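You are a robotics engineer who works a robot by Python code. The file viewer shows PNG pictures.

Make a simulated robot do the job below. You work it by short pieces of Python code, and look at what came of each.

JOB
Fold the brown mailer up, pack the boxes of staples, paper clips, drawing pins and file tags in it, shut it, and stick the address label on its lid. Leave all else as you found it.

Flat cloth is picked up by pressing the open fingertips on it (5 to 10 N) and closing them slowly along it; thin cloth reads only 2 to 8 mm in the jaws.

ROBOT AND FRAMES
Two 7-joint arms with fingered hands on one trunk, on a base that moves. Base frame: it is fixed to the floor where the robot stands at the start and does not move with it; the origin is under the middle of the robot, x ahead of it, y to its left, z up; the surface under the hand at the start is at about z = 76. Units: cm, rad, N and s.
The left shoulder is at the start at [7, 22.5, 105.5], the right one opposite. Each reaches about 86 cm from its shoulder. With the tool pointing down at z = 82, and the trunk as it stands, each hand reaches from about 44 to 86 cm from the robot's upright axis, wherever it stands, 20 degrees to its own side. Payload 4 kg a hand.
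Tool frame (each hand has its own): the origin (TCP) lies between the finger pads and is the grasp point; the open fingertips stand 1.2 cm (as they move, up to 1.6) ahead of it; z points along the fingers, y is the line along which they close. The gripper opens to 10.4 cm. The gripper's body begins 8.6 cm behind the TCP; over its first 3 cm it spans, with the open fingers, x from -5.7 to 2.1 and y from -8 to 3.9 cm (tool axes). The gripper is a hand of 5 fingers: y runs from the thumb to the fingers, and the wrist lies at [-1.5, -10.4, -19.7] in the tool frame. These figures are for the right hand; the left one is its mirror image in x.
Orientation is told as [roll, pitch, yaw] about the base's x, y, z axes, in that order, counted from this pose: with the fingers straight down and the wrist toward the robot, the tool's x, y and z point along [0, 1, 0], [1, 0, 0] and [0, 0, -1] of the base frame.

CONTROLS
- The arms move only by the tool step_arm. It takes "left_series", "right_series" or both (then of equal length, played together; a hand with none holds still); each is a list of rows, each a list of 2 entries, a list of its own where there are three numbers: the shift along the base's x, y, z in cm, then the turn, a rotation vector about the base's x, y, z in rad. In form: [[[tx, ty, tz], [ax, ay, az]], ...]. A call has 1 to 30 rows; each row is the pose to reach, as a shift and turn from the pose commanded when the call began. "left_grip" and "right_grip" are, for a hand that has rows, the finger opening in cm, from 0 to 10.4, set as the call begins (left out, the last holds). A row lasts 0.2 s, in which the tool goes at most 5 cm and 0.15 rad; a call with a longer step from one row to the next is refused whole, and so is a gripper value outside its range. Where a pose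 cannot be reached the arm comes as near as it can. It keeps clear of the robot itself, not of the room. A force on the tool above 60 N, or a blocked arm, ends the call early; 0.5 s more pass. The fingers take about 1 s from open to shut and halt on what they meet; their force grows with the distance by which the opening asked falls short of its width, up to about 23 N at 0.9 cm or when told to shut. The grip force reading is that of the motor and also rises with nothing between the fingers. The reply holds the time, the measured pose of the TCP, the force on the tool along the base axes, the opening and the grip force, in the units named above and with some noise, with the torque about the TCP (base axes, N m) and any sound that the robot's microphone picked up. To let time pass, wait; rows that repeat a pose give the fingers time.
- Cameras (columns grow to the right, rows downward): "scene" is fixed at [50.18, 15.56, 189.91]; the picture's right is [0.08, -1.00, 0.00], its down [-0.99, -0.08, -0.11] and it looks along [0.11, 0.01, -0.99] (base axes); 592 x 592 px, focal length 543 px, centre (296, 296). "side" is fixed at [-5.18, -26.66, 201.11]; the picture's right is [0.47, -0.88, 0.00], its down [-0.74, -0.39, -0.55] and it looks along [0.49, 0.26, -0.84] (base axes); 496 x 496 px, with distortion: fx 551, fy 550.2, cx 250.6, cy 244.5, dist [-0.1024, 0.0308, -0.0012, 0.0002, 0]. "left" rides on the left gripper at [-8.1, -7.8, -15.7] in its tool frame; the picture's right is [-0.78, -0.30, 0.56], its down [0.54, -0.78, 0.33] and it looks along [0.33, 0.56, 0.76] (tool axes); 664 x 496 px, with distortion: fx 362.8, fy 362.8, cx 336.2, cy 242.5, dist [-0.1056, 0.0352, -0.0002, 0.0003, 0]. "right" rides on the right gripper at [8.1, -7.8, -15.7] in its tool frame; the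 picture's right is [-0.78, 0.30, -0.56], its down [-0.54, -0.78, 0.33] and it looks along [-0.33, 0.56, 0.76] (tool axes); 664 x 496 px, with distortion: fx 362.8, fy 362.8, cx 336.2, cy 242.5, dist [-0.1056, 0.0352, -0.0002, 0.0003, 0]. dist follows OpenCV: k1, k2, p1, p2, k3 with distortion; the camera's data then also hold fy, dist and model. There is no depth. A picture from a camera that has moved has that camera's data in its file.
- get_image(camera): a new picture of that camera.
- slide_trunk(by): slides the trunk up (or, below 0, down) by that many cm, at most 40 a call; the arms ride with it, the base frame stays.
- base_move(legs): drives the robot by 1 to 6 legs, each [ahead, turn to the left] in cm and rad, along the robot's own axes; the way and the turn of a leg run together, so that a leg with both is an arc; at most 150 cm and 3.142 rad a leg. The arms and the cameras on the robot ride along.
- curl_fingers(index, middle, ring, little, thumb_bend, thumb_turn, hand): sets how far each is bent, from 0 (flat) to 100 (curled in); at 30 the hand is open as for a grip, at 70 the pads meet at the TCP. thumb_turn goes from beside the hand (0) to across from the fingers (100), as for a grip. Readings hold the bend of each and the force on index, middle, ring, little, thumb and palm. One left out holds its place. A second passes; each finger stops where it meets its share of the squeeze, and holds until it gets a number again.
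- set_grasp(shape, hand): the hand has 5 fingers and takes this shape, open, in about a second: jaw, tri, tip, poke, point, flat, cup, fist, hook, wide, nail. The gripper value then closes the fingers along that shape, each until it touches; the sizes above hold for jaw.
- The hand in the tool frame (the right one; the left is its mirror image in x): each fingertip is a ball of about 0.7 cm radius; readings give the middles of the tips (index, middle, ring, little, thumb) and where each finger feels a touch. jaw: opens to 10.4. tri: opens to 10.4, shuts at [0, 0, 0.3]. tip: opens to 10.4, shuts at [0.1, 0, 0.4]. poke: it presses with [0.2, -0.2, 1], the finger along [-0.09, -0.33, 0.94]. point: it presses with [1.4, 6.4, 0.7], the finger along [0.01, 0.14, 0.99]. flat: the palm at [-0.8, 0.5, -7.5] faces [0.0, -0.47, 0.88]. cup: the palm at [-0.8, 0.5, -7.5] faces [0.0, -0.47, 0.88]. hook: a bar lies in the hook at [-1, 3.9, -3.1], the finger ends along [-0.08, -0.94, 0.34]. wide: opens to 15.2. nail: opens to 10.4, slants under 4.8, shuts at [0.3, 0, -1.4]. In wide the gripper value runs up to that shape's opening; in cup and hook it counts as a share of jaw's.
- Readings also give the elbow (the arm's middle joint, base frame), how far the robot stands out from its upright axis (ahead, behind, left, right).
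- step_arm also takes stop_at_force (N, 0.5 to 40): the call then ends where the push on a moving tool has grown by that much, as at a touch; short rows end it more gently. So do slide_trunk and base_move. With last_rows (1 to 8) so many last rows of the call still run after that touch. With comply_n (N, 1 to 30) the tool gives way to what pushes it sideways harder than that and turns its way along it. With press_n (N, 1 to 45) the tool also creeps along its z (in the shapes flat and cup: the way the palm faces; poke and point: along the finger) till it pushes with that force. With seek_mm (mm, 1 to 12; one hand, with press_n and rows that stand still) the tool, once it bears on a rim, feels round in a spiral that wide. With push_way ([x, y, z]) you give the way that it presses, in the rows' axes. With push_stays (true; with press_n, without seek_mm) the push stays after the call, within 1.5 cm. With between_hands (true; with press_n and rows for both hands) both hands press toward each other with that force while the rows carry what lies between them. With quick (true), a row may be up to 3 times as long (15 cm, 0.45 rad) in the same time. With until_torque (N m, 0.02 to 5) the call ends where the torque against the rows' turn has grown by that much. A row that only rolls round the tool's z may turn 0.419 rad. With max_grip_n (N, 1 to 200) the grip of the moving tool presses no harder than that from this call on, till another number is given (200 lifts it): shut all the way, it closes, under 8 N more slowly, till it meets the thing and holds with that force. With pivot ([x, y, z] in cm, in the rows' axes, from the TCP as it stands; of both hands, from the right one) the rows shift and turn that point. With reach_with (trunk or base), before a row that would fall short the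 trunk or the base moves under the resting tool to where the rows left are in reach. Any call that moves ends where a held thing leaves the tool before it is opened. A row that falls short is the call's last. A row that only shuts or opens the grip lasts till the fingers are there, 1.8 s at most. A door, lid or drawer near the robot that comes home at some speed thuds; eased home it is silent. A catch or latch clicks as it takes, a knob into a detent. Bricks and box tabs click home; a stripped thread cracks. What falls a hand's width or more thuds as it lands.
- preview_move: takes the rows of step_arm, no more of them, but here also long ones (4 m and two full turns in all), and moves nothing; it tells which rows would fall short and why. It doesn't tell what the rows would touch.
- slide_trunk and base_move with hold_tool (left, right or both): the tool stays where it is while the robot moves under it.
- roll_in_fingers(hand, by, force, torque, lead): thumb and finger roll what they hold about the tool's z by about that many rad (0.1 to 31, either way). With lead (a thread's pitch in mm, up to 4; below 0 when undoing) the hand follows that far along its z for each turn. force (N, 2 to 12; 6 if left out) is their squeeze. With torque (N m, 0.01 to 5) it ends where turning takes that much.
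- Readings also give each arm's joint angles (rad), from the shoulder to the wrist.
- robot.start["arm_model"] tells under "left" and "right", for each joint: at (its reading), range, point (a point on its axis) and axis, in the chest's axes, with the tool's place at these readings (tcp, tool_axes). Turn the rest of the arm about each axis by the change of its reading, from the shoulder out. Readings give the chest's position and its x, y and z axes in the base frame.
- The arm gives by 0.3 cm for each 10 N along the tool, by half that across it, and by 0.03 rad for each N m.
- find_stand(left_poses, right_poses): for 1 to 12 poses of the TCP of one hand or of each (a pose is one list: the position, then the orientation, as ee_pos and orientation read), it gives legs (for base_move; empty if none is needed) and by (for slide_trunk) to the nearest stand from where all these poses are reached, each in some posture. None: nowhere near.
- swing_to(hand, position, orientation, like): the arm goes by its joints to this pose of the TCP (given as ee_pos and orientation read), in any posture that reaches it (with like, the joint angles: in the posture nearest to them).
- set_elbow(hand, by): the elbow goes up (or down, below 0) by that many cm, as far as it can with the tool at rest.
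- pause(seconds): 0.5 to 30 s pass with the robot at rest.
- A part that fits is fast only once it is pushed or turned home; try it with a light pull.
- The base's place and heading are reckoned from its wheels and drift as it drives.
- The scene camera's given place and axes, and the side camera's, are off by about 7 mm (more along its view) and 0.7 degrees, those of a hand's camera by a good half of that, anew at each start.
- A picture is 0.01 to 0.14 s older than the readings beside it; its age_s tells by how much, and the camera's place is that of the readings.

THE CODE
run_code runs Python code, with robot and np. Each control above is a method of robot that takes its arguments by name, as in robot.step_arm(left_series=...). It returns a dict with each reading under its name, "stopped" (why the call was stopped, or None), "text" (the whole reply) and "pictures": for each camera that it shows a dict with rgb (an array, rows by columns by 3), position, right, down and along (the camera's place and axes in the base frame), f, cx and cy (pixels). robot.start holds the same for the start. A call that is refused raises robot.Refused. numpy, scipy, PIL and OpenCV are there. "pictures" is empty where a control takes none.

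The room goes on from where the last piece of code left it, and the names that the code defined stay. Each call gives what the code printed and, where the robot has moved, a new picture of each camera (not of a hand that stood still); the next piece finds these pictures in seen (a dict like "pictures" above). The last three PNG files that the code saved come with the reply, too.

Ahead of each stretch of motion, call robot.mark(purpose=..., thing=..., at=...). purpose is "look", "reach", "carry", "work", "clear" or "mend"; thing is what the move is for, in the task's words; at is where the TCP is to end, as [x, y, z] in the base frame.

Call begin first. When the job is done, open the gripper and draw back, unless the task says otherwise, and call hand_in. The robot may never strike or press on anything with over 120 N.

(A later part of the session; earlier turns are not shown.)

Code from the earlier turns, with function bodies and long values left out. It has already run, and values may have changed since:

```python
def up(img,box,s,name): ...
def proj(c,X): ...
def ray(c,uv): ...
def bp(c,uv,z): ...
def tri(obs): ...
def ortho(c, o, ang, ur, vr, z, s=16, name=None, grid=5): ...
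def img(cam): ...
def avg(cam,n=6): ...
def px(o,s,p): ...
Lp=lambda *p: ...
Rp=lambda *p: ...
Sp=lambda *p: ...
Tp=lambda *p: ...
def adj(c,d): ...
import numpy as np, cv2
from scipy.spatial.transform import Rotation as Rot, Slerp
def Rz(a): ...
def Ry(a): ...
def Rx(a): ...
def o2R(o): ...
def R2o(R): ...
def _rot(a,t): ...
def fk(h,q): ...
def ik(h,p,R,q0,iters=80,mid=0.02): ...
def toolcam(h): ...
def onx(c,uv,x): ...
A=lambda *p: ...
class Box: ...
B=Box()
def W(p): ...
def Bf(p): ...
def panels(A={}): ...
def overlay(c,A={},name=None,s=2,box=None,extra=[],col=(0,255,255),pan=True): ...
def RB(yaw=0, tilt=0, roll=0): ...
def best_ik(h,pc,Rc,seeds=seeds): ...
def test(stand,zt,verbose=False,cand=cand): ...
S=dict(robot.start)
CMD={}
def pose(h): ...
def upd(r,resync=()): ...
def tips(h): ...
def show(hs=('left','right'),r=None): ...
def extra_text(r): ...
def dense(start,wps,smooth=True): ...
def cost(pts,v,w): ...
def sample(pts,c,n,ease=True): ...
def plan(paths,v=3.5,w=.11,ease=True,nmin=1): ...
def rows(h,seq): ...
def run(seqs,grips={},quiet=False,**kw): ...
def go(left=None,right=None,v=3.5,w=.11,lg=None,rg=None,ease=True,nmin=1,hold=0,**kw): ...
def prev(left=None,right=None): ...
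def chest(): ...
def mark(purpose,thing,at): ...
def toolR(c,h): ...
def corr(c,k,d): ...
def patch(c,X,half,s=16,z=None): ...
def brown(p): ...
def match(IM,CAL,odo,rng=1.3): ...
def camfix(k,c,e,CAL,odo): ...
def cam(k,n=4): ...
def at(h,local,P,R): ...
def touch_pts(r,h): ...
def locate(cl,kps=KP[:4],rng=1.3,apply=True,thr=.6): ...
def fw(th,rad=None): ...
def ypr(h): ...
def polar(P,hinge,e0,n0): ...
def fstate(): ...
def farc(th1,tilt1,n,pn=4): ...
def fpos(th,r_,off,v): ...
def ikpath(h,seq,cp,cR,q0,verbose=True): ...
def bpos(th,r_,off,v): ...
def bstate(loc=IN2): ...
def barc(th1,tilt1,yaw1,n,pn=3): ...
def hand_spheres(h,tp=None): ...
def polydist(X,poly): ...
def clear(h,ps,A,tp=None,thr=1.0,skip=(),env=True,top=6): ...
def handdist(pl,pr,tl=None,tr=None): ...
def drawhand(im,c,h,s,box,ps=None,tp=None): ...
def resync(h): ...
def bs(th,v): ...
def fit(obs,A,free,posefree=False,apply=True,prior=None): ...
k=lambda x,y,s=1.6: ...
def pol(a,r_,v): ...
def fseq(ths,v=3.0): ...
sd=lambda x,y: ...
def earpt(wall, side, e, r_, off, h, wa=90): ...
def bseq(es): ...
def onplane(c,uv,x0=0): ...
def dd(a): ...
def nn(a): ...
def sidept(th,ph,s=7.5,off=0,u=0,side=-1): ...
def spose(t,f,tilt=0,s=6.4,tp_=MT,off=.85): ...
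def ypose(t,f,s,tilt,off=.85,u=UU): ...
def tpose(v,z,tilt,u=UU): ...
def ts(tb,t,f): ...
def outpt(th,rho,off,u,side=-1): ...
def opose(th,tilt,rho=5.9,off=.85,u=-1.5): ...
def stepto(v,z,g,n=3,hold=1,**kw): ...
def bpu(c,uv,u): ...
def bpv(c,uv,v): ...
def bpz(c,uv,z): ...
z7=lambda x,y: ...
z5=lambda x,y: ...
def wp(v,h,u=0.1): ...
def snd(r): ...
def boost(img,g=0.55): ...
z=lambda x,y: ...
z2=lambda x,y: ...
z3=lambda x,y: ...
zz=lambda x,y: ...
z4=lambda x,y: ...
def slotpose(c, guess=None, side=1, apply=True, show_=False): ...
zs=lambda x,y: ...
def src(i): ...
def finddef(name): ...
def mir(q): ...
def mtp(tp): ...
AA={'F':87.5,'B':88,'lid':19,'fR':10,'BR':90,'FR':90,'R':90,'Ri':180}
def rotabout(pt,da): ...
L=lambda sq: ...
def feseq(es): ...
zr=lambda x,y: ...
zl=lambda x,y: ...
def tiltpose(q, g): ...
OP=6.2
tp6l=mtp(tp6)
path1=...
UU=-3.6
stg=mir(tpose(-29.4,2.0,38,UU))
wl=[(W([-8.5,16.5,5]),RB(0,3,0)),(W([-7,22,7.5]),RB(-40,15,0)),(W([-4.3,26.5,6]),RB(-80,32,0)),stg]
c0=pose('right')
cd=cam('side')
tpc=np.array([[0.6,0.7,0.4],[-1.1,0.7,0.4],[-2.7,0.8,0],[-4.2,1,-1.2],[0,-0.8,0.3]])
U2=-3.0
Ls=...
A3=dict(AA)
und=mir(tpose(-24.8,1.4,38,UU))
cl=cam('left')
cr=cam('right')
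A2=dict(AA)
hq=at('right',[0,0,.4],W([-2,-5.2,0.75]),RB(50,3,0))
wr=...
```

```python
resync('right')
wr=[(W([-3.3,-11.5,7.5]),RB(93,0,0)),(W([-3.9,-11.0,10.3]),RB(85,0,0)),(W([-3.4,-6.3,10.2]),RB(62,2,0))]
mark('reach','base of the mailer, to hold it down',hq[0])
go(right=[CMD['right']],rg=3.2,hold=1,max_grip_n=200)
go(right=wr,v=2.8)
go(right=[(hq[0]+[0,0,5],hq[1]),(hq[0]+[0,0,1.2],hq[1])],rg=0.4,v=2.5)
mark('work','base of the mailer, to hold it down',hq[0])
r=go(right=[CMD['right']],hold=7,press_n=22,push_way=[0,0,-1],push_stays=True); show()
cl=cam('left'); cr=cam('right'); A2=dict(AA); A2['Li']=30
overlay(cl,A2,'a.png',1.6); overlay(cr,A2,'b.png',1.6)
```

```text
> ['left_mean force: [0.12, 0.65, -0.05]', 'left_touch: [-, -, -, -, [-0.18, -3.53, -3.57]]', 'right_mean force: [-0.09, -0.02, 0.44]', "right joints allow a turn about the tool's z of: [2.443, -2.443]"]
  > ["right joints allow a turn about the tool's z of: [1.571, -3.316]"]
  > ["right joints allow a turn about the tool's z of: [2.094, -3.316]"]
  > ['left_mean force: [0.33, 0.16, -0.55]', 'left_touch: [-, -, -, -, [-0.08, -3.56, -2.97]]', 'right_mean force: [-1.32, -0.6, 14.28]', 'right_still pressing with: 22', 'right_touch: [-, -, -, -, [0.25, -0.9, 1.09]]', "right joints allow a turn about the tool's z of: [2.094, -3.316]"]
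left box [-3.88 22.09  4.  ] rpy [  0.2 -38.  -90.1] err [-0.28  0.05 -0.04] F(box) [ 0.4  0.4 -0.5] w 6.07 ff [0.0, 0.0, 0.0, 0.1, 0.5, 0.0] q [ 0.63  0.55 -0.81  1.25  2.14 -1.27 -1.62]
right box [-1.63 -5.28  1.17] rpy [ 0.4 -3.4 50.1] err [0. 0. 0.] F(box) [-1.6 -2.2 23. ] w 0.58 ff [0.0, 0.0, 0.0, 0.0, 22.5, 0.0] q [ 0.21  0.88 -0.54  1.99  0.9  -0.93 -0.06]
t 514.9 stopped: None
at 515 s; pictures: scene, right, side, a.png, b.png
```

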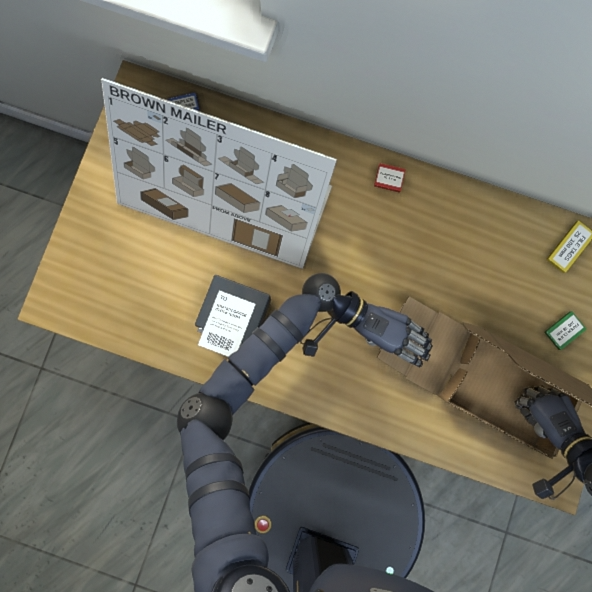

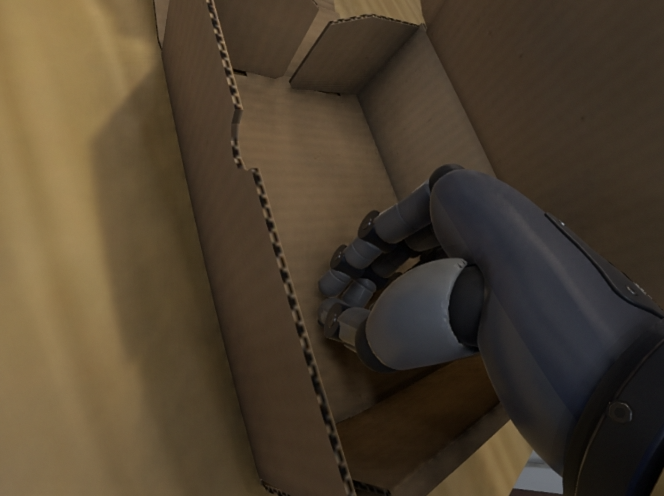

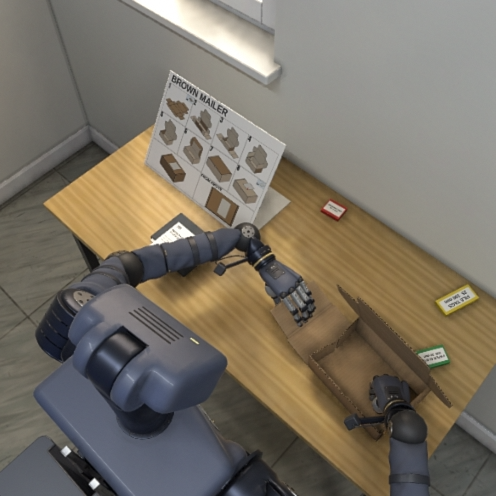

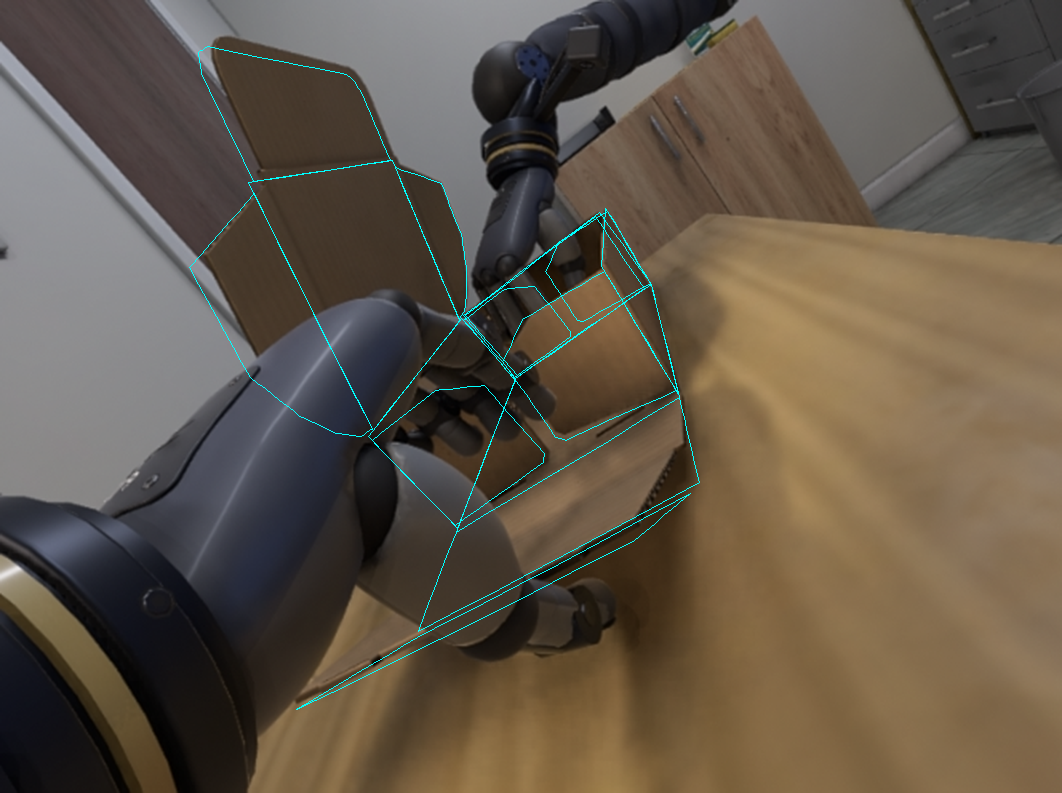

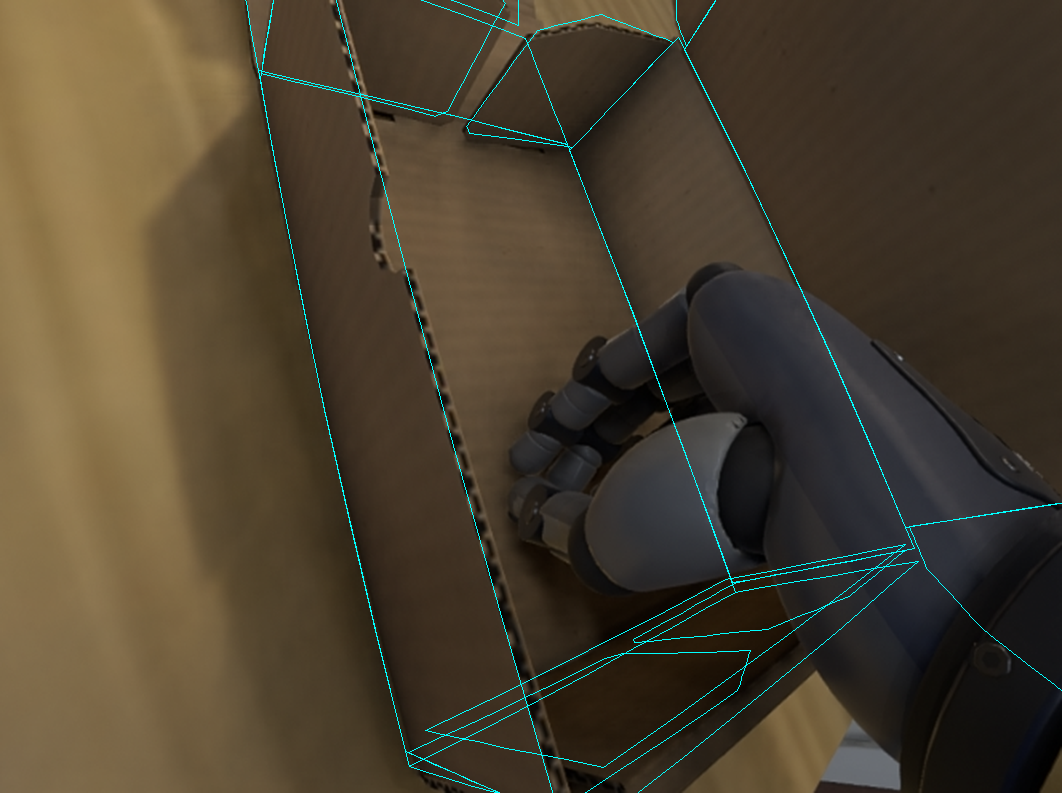

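```python
mark('work','left side wall of the mailer',W([-3,11.3,3]))
pre=[mir(tpose(v,z,38,UU)) for v,z in [(-24.7,1.65),(-24.4,2.0),(-23.9,2.35),(-23.2,2.6),(-22.5,2.7)]]
run({'left':pre+[mir(ypose(*q,u=UU)) for q in path1]}); show(); print(S['left_fingertips'])
cl=cam('left'); cr=cam('right'); cd=cam('side'); A2=dict(AA); A2['L']=36; A2['Li']=92
overlay(cl,A2,'a.png',1.6); overlay(cd,A2,'c.png',4,(230,250,480,460))
```

```text
> ['left_touch: [-, -, -, -, [-0.09, -3.21, 0.38]]', 'right_still pressing with: 22', 'right_touch: [-, -, -, -, [0.44, -1.21, 1.04]]', "left joints allow a turn about the tool's z of: [2.094, -0.698]"]
left box [-3.62 14.16 10.1 ] rpy [  0.2 -31.9 -90.1] err [-0.02  0.16 -0.02] F(box) [-0.8  1.7 -1.2] w 6.07 ff [0.0, 0.0, 0.0, 0.0, 1.2, 0.1] q [ 0.76  0.52 -0.93  1.52  1.97 -1.08 -1.25]
right box [-1.33 -4.98  1.11] rpy [ 0.4 -3.6 50.1] err [ 0.3   0.3  -0.06] F(box) [ 4.6  4.  19.7] w 0.9 ff [0.0, 0.0, 0.1, 0.0, 20.0, 0.0] q [ 0.21  0.87 -0.54  1.99  0.9  -0.93 -0.06]
t 519.0 stopped: None
[[-0.53, 3.84, 0.4], [1.09, 3.76, 0.36], [2.7, 3.85, 0.05], [4.18, 3.98, -1.23], [0.01, -3.76, 0.31]]
at 519 s; pictures: scene, right, left, side, a.png, c.png
```

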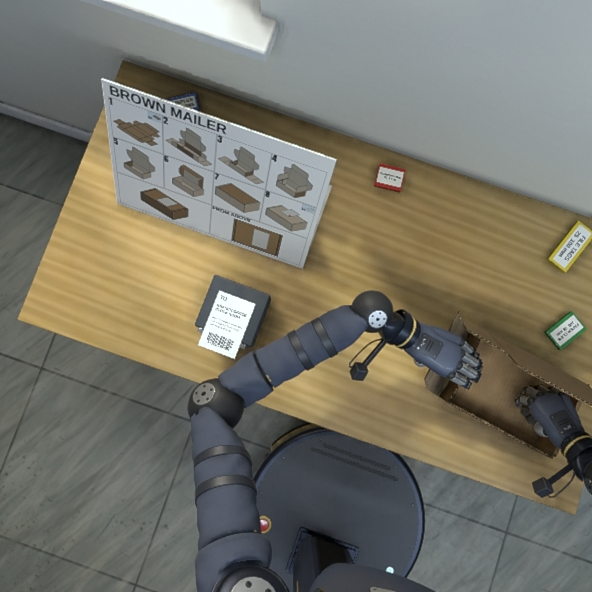

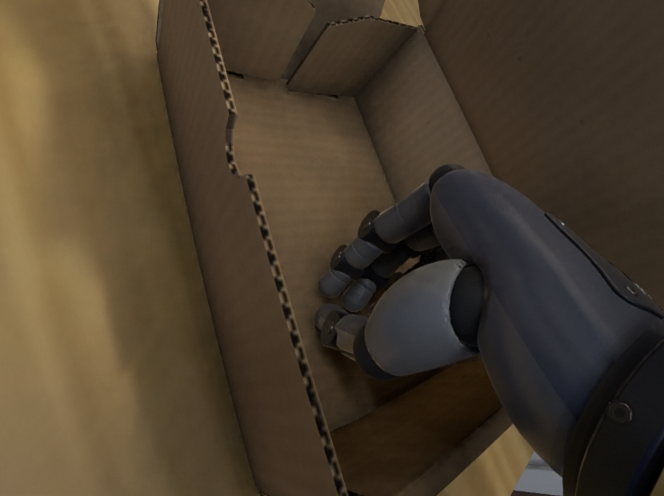

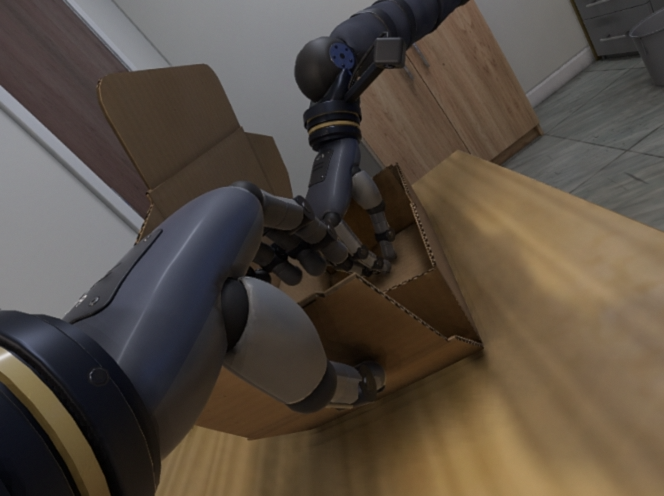

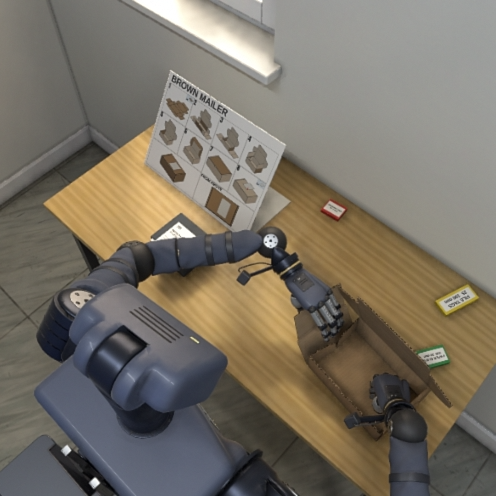

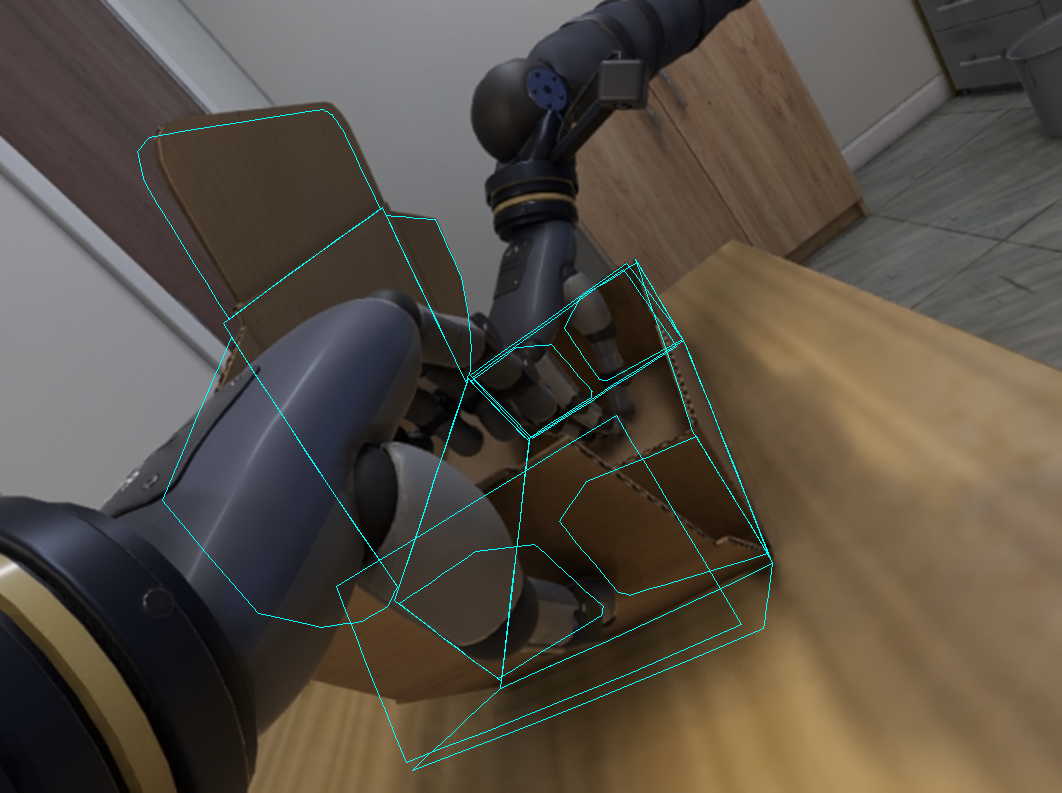

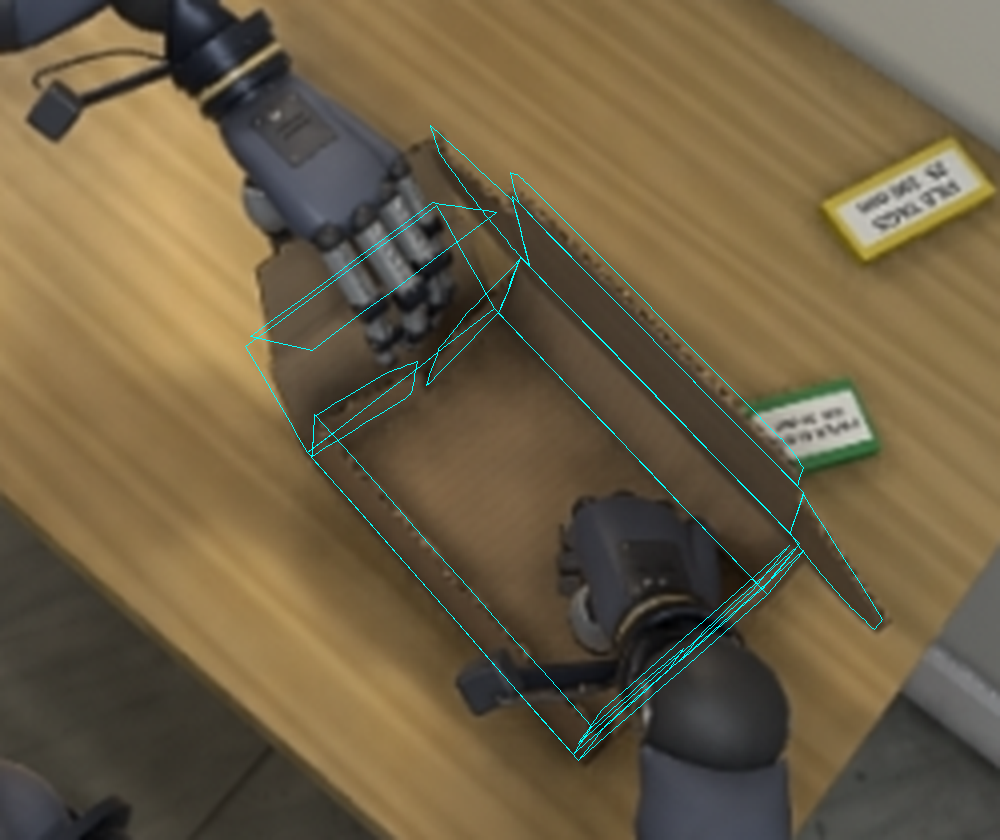

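```python
cs=cam('scene')
obs=[(cl,k(568,438),'Li',3),(cl,k(724,540),'L',3),(cl,k(398,703),'L',2),(cd,(230+258/4,250+265/4),'Li',3),(cd,(230+432/4,250+137/4),'Li',2),(cd,(230+268/4,250+345/4),'L',3)]
A2=dict(AA); A2['L']=48; A2['Li']=45
A2=fit(obs,A2,['L','Li'])
overlay(cl,A2,'a.png',1.6); overlay(cd,A2,'c.png',4,(230,250,480,460)); overlay(cs,A2,'b.png',5,(380,280,592,460))
tb=Bf(tips('left')[4]); print(tb, ts(tb*[1,-1,1],A2['L'],A2['Li']))
```

```text
{'L': 55.7, 'Li': 17.8} pose  res(mm) [-3.   0.  -0.9  3.  -2.7  0.8  0.2 -1.4  7.6 -5.6  0.3  7. ]
[-3.60550543 17.19049946  7.85222899] (np.float64(1.1581039230146868), np.float64(0.5527526043420594))
at 519 s; pictures: a.png, c.png, b.png
```

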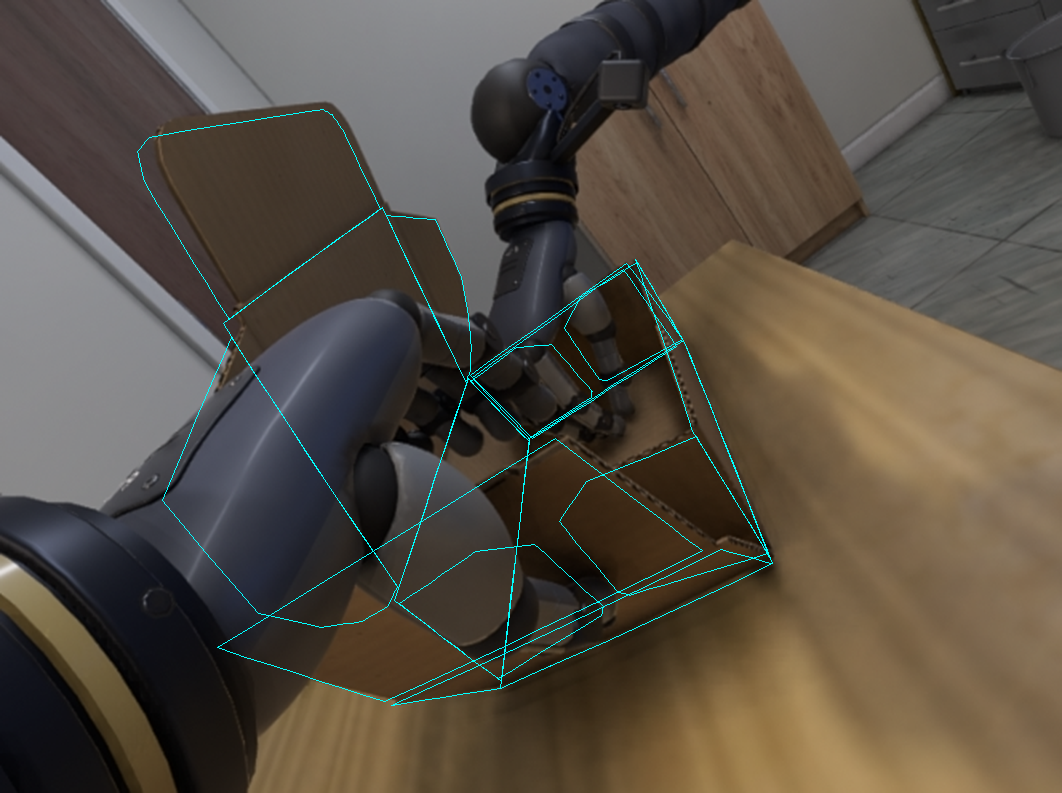

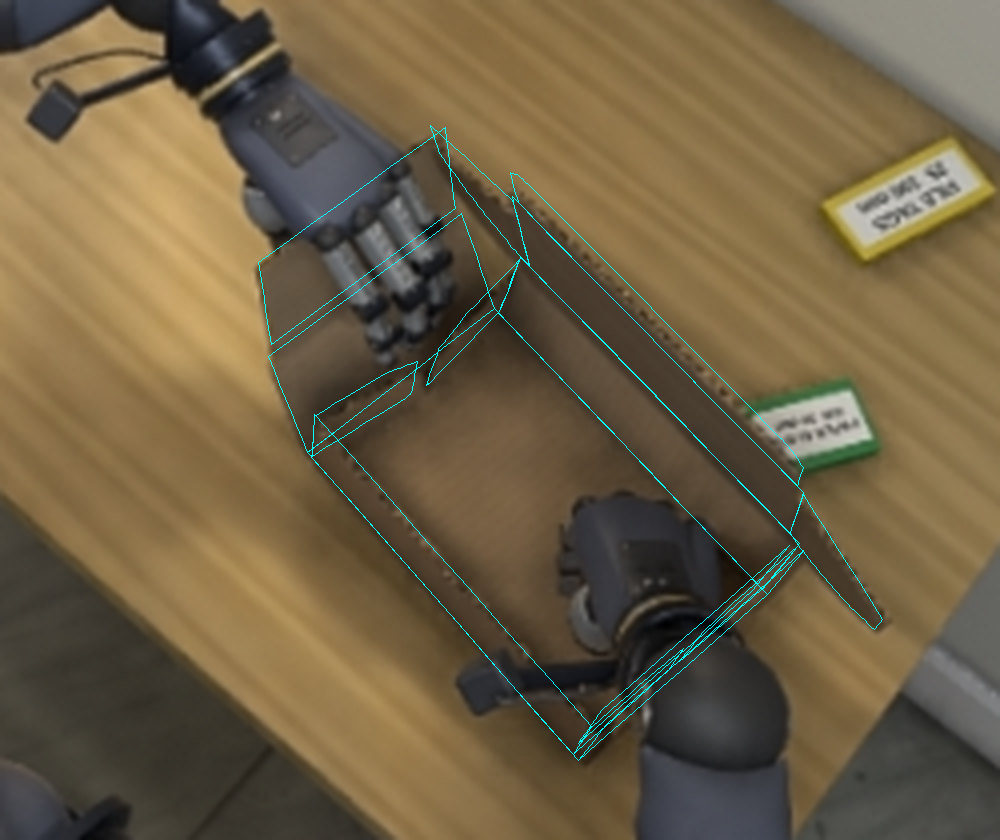

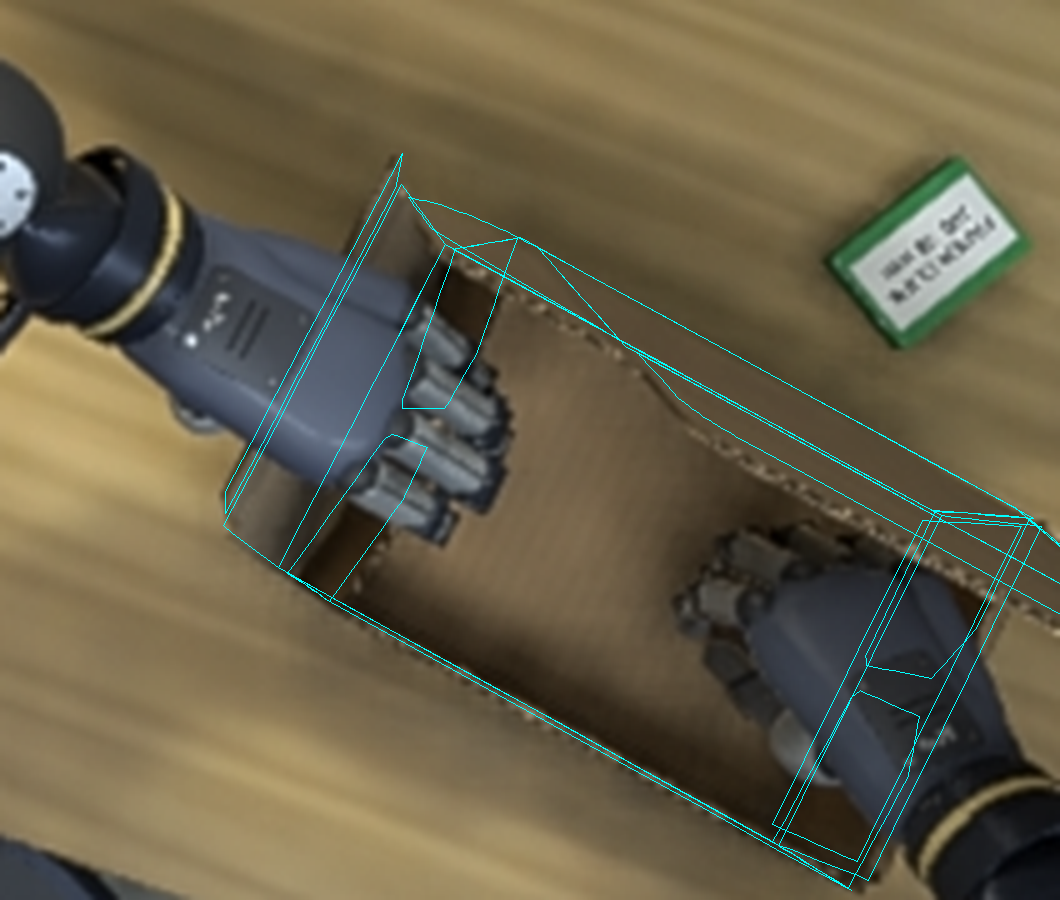

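```python
UP=-4.0; PP=np.array([0,0,.35]); SP=5.7
def ppose(t,f,tilt,s=SP,u=UP): return mir(at('right',PP,W(sidept(t,f,s,0,u=u)),RB(90,tilt,0)))
tpcl=mtp(tpc)
pp=[(38,8,40),(34,18,35),(30,30,29),(27,42,22),(25,55,14),(23.5,68,6),(22.5,80,-2),(22,91,-9),(22,100,-14),(23,106,-18),
    (28,104,-21),(35,99,-23),(43,92,-24),(52,84,-25),(61,75,-25),(70,66,-25),(78,59,-25),(85,53,-25),(89,50,-25)]
for q in pp[::2]:
    A3=dict(AA); A3['L'],A3['Li']=q[:2]; P=panels(A3)
    fl=min(polydist(W(np.linspace(P['Li'][1],P['Li'][2],15)),W(P[n_])).min() for n_ in ('fL','lid'))
    print(q,np.round(P['Li'][2],1),'flap',round(fl,2),handdist(ppose(*q),pose('right'),tpcl,tpc)[0],end=' '); clear('left',[ppose(*q)],A3,tp=tpcl,thr=1.0,top=3)
r=prev([ppose(*q) for q in pp[::2]],None)
ikpath('left',[ppose(*q) for q in pp[::3]],np.array(S['chest position'],float),np.array(S['chest axes'],float).T,S['left_joint angles']);
```

```text
(38, 8, 40) [ 7.1 23.5 10.6] flap 6.01 22.2 left [(-0.2, 'indextip', 'Li', '@0'), (-0.2, 'middletip', 'Li', '@0'), (-0.1, 'ringtip', 'Li', '@0'), (-0.0, 'thumbtip', 'Li', '@0'), (0.2, 'littletip', 'Li', '@0'), (0.8, 'index', 'Li', '@0')]
(30, 30, 29) [ 7.1 22.6 10.8] flap 6.15 21.4 left [(-0.2, 'indextip', 'Li', '@0'), (-0.2, 'middletip', 'Li', '@0'), (-0.1, 'ringtip', 'Li', '@0'), (-0.1, 'thumbtip', 'Li', '@0'), (0.2, 'littletip', 'Li', '@0'), (0.7, 'index', 'Li', '@0')]
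(25, 55, 14) [ 7.1 20.4 11.2] flap 4.11 18.8 left [(-0.1, 'indextip', 'Li', '@0'), (-0.1, 'middletip', 'Li', '@0'), (-0.1, 'ringtip', 'Li', '@0'), (-0.1, 'thumbtip', 'Li', '@0'), (0.1, 'littletip', 'Li', '@0'), (0.6, 'index', 'Li', '@0')]
(22.5, 80, -2) [ 7.1 17.5 10.9] flap 1.77 15.2 left [(-0.1, 'indextip', 'Li', '@0'), (-0.1, 'littletip', 'Li', '@0'), (-0.1, 'middletip', 'Li', '@0'), (-0.1, 'ringtip', 'Li', '@0'), (-0.1, 'thumbtip', 'Li', '@0'), (0.4, 'index', 'Li', '@0')]
(22, 100, -14) [ 7.1 15.1  9.9] flap 0.44 12.2 left [(-0.3, 'littletip', 'Li', '@0'), (-0.2, 'thumbtip', 'Li', '@0'), (-0.1, 'indextip', 'Li', '@0'), (-0.1, 'middletip', 'Li', '@0'), (-0.1, 'ringtip', 'Li', '@0'), (0.2, 'index', 'Li', '@0')]
(28, 104, -21) [ 7.1 13.6  9.9] flap 0.03 10.2 left [(-0.4, 'littletip', 'Li', '@0'), (-0.2, 'thumbtip', 'Li', '@0'), (-0.1, 'indextip', 'Li', '@0'), (-0.1, 'middletip', 'Li', '@0'), (-0.1, 'ringtip', 'Li', '@0'), (0.1, 'index', 'Li', '@0')]
(43, 92, -24) [ 7.1 12.  11.3] flap 0.01 9.0 left [(-0.4, 'littletip', 'Li', '@0'), (-0.2, 'thumbtip', 'Li', '@0'), (-0.1, 'indextip', 'Li', '@0'), (-0.1, 'middletip', 'Li', '@0'), (-0.1, 'ringtip', 'Li', '@0'), (0.1, 'index', 'Li', '@0')]
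(61, 75, -25) [ 7.1  9.9 12.6] flap 0.02 7.8 left [(-0.4, 'littletip', 'Li', '@0'), (-0.2, 'thumbtip', 'Li', '@0'), (-0.1, 'indextip', 'Li', '@0'), (-0.1, 'middletip', 'Li', '@0'), (-0.1, 'ringtip', 'Li', '@0'), (0.1, 'index', 'Li', '@0')]
(78, 59, -25) [ 7.1  7.6 13.3] flap 0.04 6.2 left [(-0.4, 'littletip', 'Li', '@0'), (-0.2, 'thumbtip', 'Li', '@0'), (-0.1, 'indextip', 'Li', '@0'), (-0.1, 'middletip', 'Li', '@0'), (-0.1, 'ringtip', 'Li', '@0'), (0.1, 'index', 'Li', '@0')]
(89, 50, -25) [ 7.1  5.9 13.3] flap 0.03 4.7 left [(-0.5, 'littletip', 'Li', '@0'), (-0.2, 'ringtip', 'Li', '@0'), (-0.2, 'thumbtip', 'Li', '@0'), (-0.1, 'indextip', 'Li', '@0'), (-0.1, 'middletip', 'Li', '@0'), (0.0, 'index', 'Li', '@0')]
preview: every row is in reach
left fingertips at the last pose, as now bent (base frame): [[43.9, -23.9, 86.5], [45.5, -24.6, 86.5], [46.8, -25.5, 86.8], [48.0, -26.6, 87.9], [47.3, -17.9, 89.8]]
[-4. 22.  9.] q [ 0.61  0.56 -0.66  1.39  2.09 -1.33 -1.46] err 0.0 0.00 mar 0.68(j6) elb [-33.  50.  18.] wr(chest) [ 53.  27. -23.]
[-4. 21. 10.] q [ 0.73  0.59 -0.81  1.55  1.82 -1.26 -1.18] err 0.0 0.00 mar 0.75(j6) elb [-31.  51.  20.] wr(chest) [ 53.  23. -16.]
[-4. 18.  9.] q [ 0.99  0.5  -1.11  1.65  1.49 -1.3  -0.77] err 0.0 0.00 mar 0.71(j6) elb [-25.  49.  25.] wr(chest) [ 51.  12. -11.]
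[-4. 15.  8.] q [ 1.16  0.34 -1.34  1.6   1.36 -1.38 -0.55] err 0.0 0.00 mar 0.63(j6) elb [-20.  45.  28.] wr(chest) [ 49.   4. -10.]
[-4. 13. 10.] q [ 1.29  0.25 -1.45  1.56  1.39 -1.41 -0.45] err 0.0 0.00 mar 0.59(j6) elb [-18.  42.  32.] wr(chest) [49. -1. -8.]
[-4. 10. 12.] q [ 1.37  0.15 -1.5   1.51  1.45 -1.41 -0.4 ] err 0.0 0.00 mar 0.56(j2) elb [-16.  39.  34.] wr(chest) [48. -4. -6.]
[-4.  7. 12.] q [ 1.39  0.08 -1.53  1.45  1.47 -1.38 -0.37] err 0.0 0.00 mar 0.48(j2) elb [-15.  36.  35.] wr(chest) [48. -7. -6.]
at 519 s; pictures: scene, side
```

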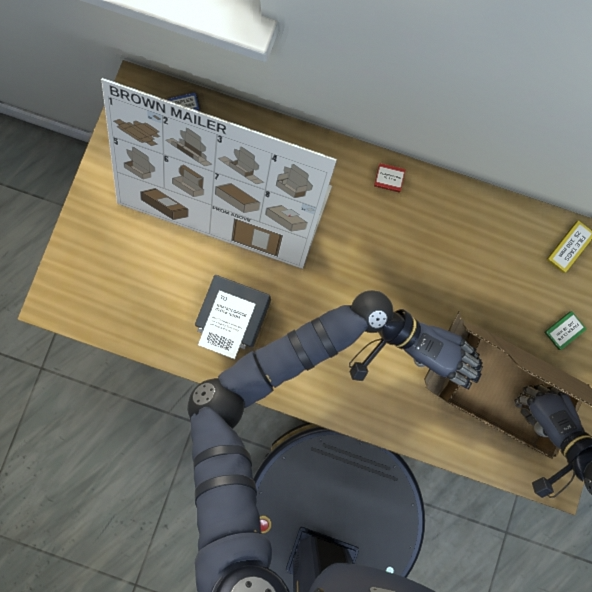

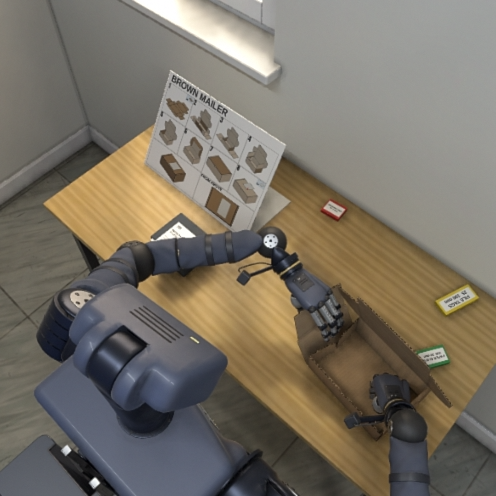

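```python
def lean(R,a):  # top of the hand toward the robot (box -u) by a degrees
    return Rot.from_rotvec(np.radians(-a)*(Rz(B.a)@[0,1,0])).as_matrix()@R
def ppose(t,f,tilt,s=SP,u=UP,ln=None):
    if ln is None: ln=np.interp(tilt,[-20,25],[14,0])
    return mir(at('right',PP,W(sidept(t,f,s,0,u=u)),lean(RB(90,tilt,0),ln)))
sk=('Li','base')
for ln in (0,None):
  for q in pp[6::3]:
    A3=dict(AA); A3['L'],A3['Li']=q[:2]
    print(ln,q,handdist(ppose(*q,ln=ln),pose('right'),tpcl,tpc),end=' '); clear('left',[ppose(*q,ln=ln)],A3,tp=tpcl,thr=2,top=3,skip=sk)
r=prev([ppose(*q) for q in pp[::2]],None)
ikpath('left',[ppose(*q) for q in pp[::3]],np.array(S['chest position'],float),np.array(S['chest axes'],float).T,S['left_joint angles']);
```

```text
0 (22.5, 80, -2) (15.2, 'ring', 'index') left []
0 (23, 106, -18) (10.9, 'ring', 'index') left [(1.7, 'middle', 'FL', '@0'), (1.8, 'middletip', 'FL', '@0')]
0 (43, 92, -24) (9.0, 'middle', 'palm') left [(1.7, 'palm', 'tk', '@0'), (1.7, 'wrist', 'tk', '@0'), (1.8, 'indextip', 'FL', '@0'), (1.8, 'middletip', 'FL', '@0'), (1.9, 'palm', 'lid', '@0')]
0 (70, 66, -25) (7.1, 'ring', 'palm') left [(0.3, 'wrist', 'tk', '@0'), (0.9, 'palm', 'tk', '@0'), (1.6, 'palm', 'lid', '@0')]
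0 (89, 50, -25) (4.7, 'ring', 'palm') left [(0.2, 'wrist', 'tk', '@0'), (0.8, 'palm', 'tk', '@0'), (1.6, 'palm', 'lid', '@0')]
None (22.5, 80, -2) (15.4, 'ring', 'index') left []
None (23, 106, -18) (11.3, 'ring', 'index') left [(1.8, 'middle', 'FL', '@0'), (1.9, 'index', 'FL', '@0'), (1.9, 'indextip', 'FL', '@0'), (1.9, 'middletip', 'FL', '@0')]
None (43, 92, -24) (9.4, 'ring', 'palm') left [(1.7, 'indextip', 'FL', '@0')]
None (70, 66, -25) (7.4, 'ring', 'palm') left []
None (89, 50, -25) (5.2, 'ring', 'palm') left []
preview: every row is in reach
left fingertips at the last pose, as now bent (base frame): [[44.3, -24.0, 86.4], [45.8, -24.7, 86.8], [47.1, -25.6, 87.5], [47.9, -26.6, 88.9], [47.0, -17.7, 89.8]]
[-4. 22.  9.] q [ 0.61  0.56 -0.66  1.39  2.09 -1.33 -1.46] err 0.0 0.00 mar 0.68(j6) elb [-33.  50.  18.] wr(chest) [ 53.  27. -23.]
[-4. 21. 10.] q [ 0.73  0.6  -0.8   1.56  1.82 -1.25 -1.19] err 0.0 0.00 mar 0.76(j6) elb [-31.  51.  20.] wr(chest) [ 52.  23. -16.]
[-4. 18.  9.] q [ 0.94  0.55 -1.09  1.78  1.37 -1.22 -0.76] err 0.0 0.00 mar 0.74(j4) elb [-26.  50.  24.] wr(chest) [ 48.  13. -11.]
[-4. 15.  8.] q [ 1.09  0.41 -1.32  1.81  1.08 -1.32 -0.46] err 0.0 0.00 mar 0.69(j6) elb [-22.  46.  26.] wr(chest) [ 44.   5. -10.]
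[-4. 13. 10.] q [ 1.21  0.31 -1.42  1.78  1.09 -1.39 -0.33] err 0.0 0.00 mar 0.62(j6) elb [-19.  44.  30.] wr(chest) [43.  0. -8.]
[-4. 10. 12.] q [ 1.31  0.21 -1.48  1.73  1.14 -1.38 -0.25] err 0.0 0.00 mar 0.61(j2) elb [-17.  41.  32.] wr(chest) [43. -3. -6.]
[-4.  7. 12.] q [ 1.36  0.13 -1.53  1.68  1.17 -1.35 -0.21] err 0.0 0.00 mar 0.53(j2) elb [-16.  38.  34.] wr(chest) [42. -6. -6.]
at 519 s; pictures: scene, side
```

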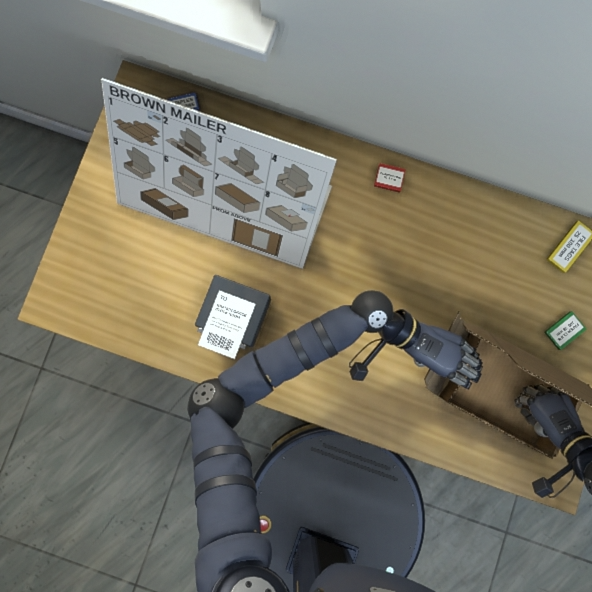

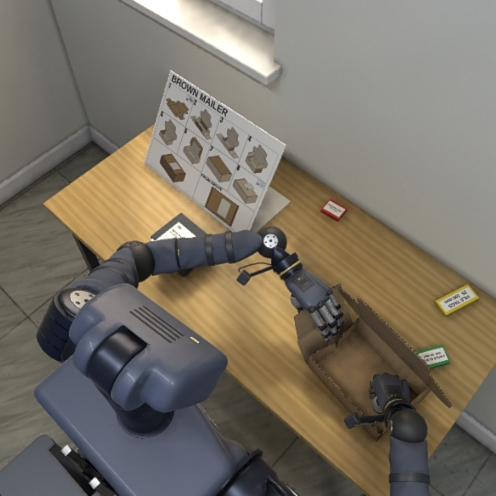

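```python
def ppose(t,f,tilt,s=SP,u=UP,ln=8): return mir(at('right',PP,W(sidept(t,f,s,0,u=u)),lean(RB(90,tilt,0),ln)))
q0=ppose(38,8,40); pre0=(q0[0]+q0[1][:,1]*2.95,q0[1])
print(Bf(pre0[0]+pre0[1]@[0,-3.8,.35]))
mark('mend','inner panel of the left side wall, to pinch it',q0[0])
go(left=[pre0],v=1.3); show()
cl=cam('left'); cd=cam('side'); A2=dict(AA); A2['L']=38; A2['Li']=8
overlay(cl,A2,'a.png',1.6); overlay(cd,A2,'c.png',4,(230,250,480,460))
```

```text
[-3.92396007 22.89857467  8.66816941]
  > ['left_touch: [-, -, -, -, [0.06, -3.22, 0.3]]', 'right_still pressing with: 22', 'right_touch: [-, -, -, -, [0.46, -1.19, 1.24]]', "left joints allow a turn about the tool's z of: [1.92, -0.873]"]
left box [-4.15 20.31 11.32] rpy [ 10.4 -39.5 -96.9] err [ 0.15  0.09 -0.03] F(box) [-0.2  0.8 -0.9] w 6.32 ff [0.0, 0.0, 0.1, 0.0, 0.4, 0.0] q [ 0.63  0.62 -0.75  1.51  2.13 -1.18 -1.54]
right box [-1.55 -5.14  1.28] rpy [ 0.2 -3.7 50.2] err [0.08 0.14 0.11] F(box) [ 3.1  2.6 22.1] w 0.53 ff [0.1, 0.1, 0.0, 0.0, 22.2, 0.0] q [ 0.21  0.87 -0.54  1.99  0.9  -0.94 -0.06]
t 521.0 stopped: None
at 521 s; pictures: scene, right, left, side, a.png, c.png
```

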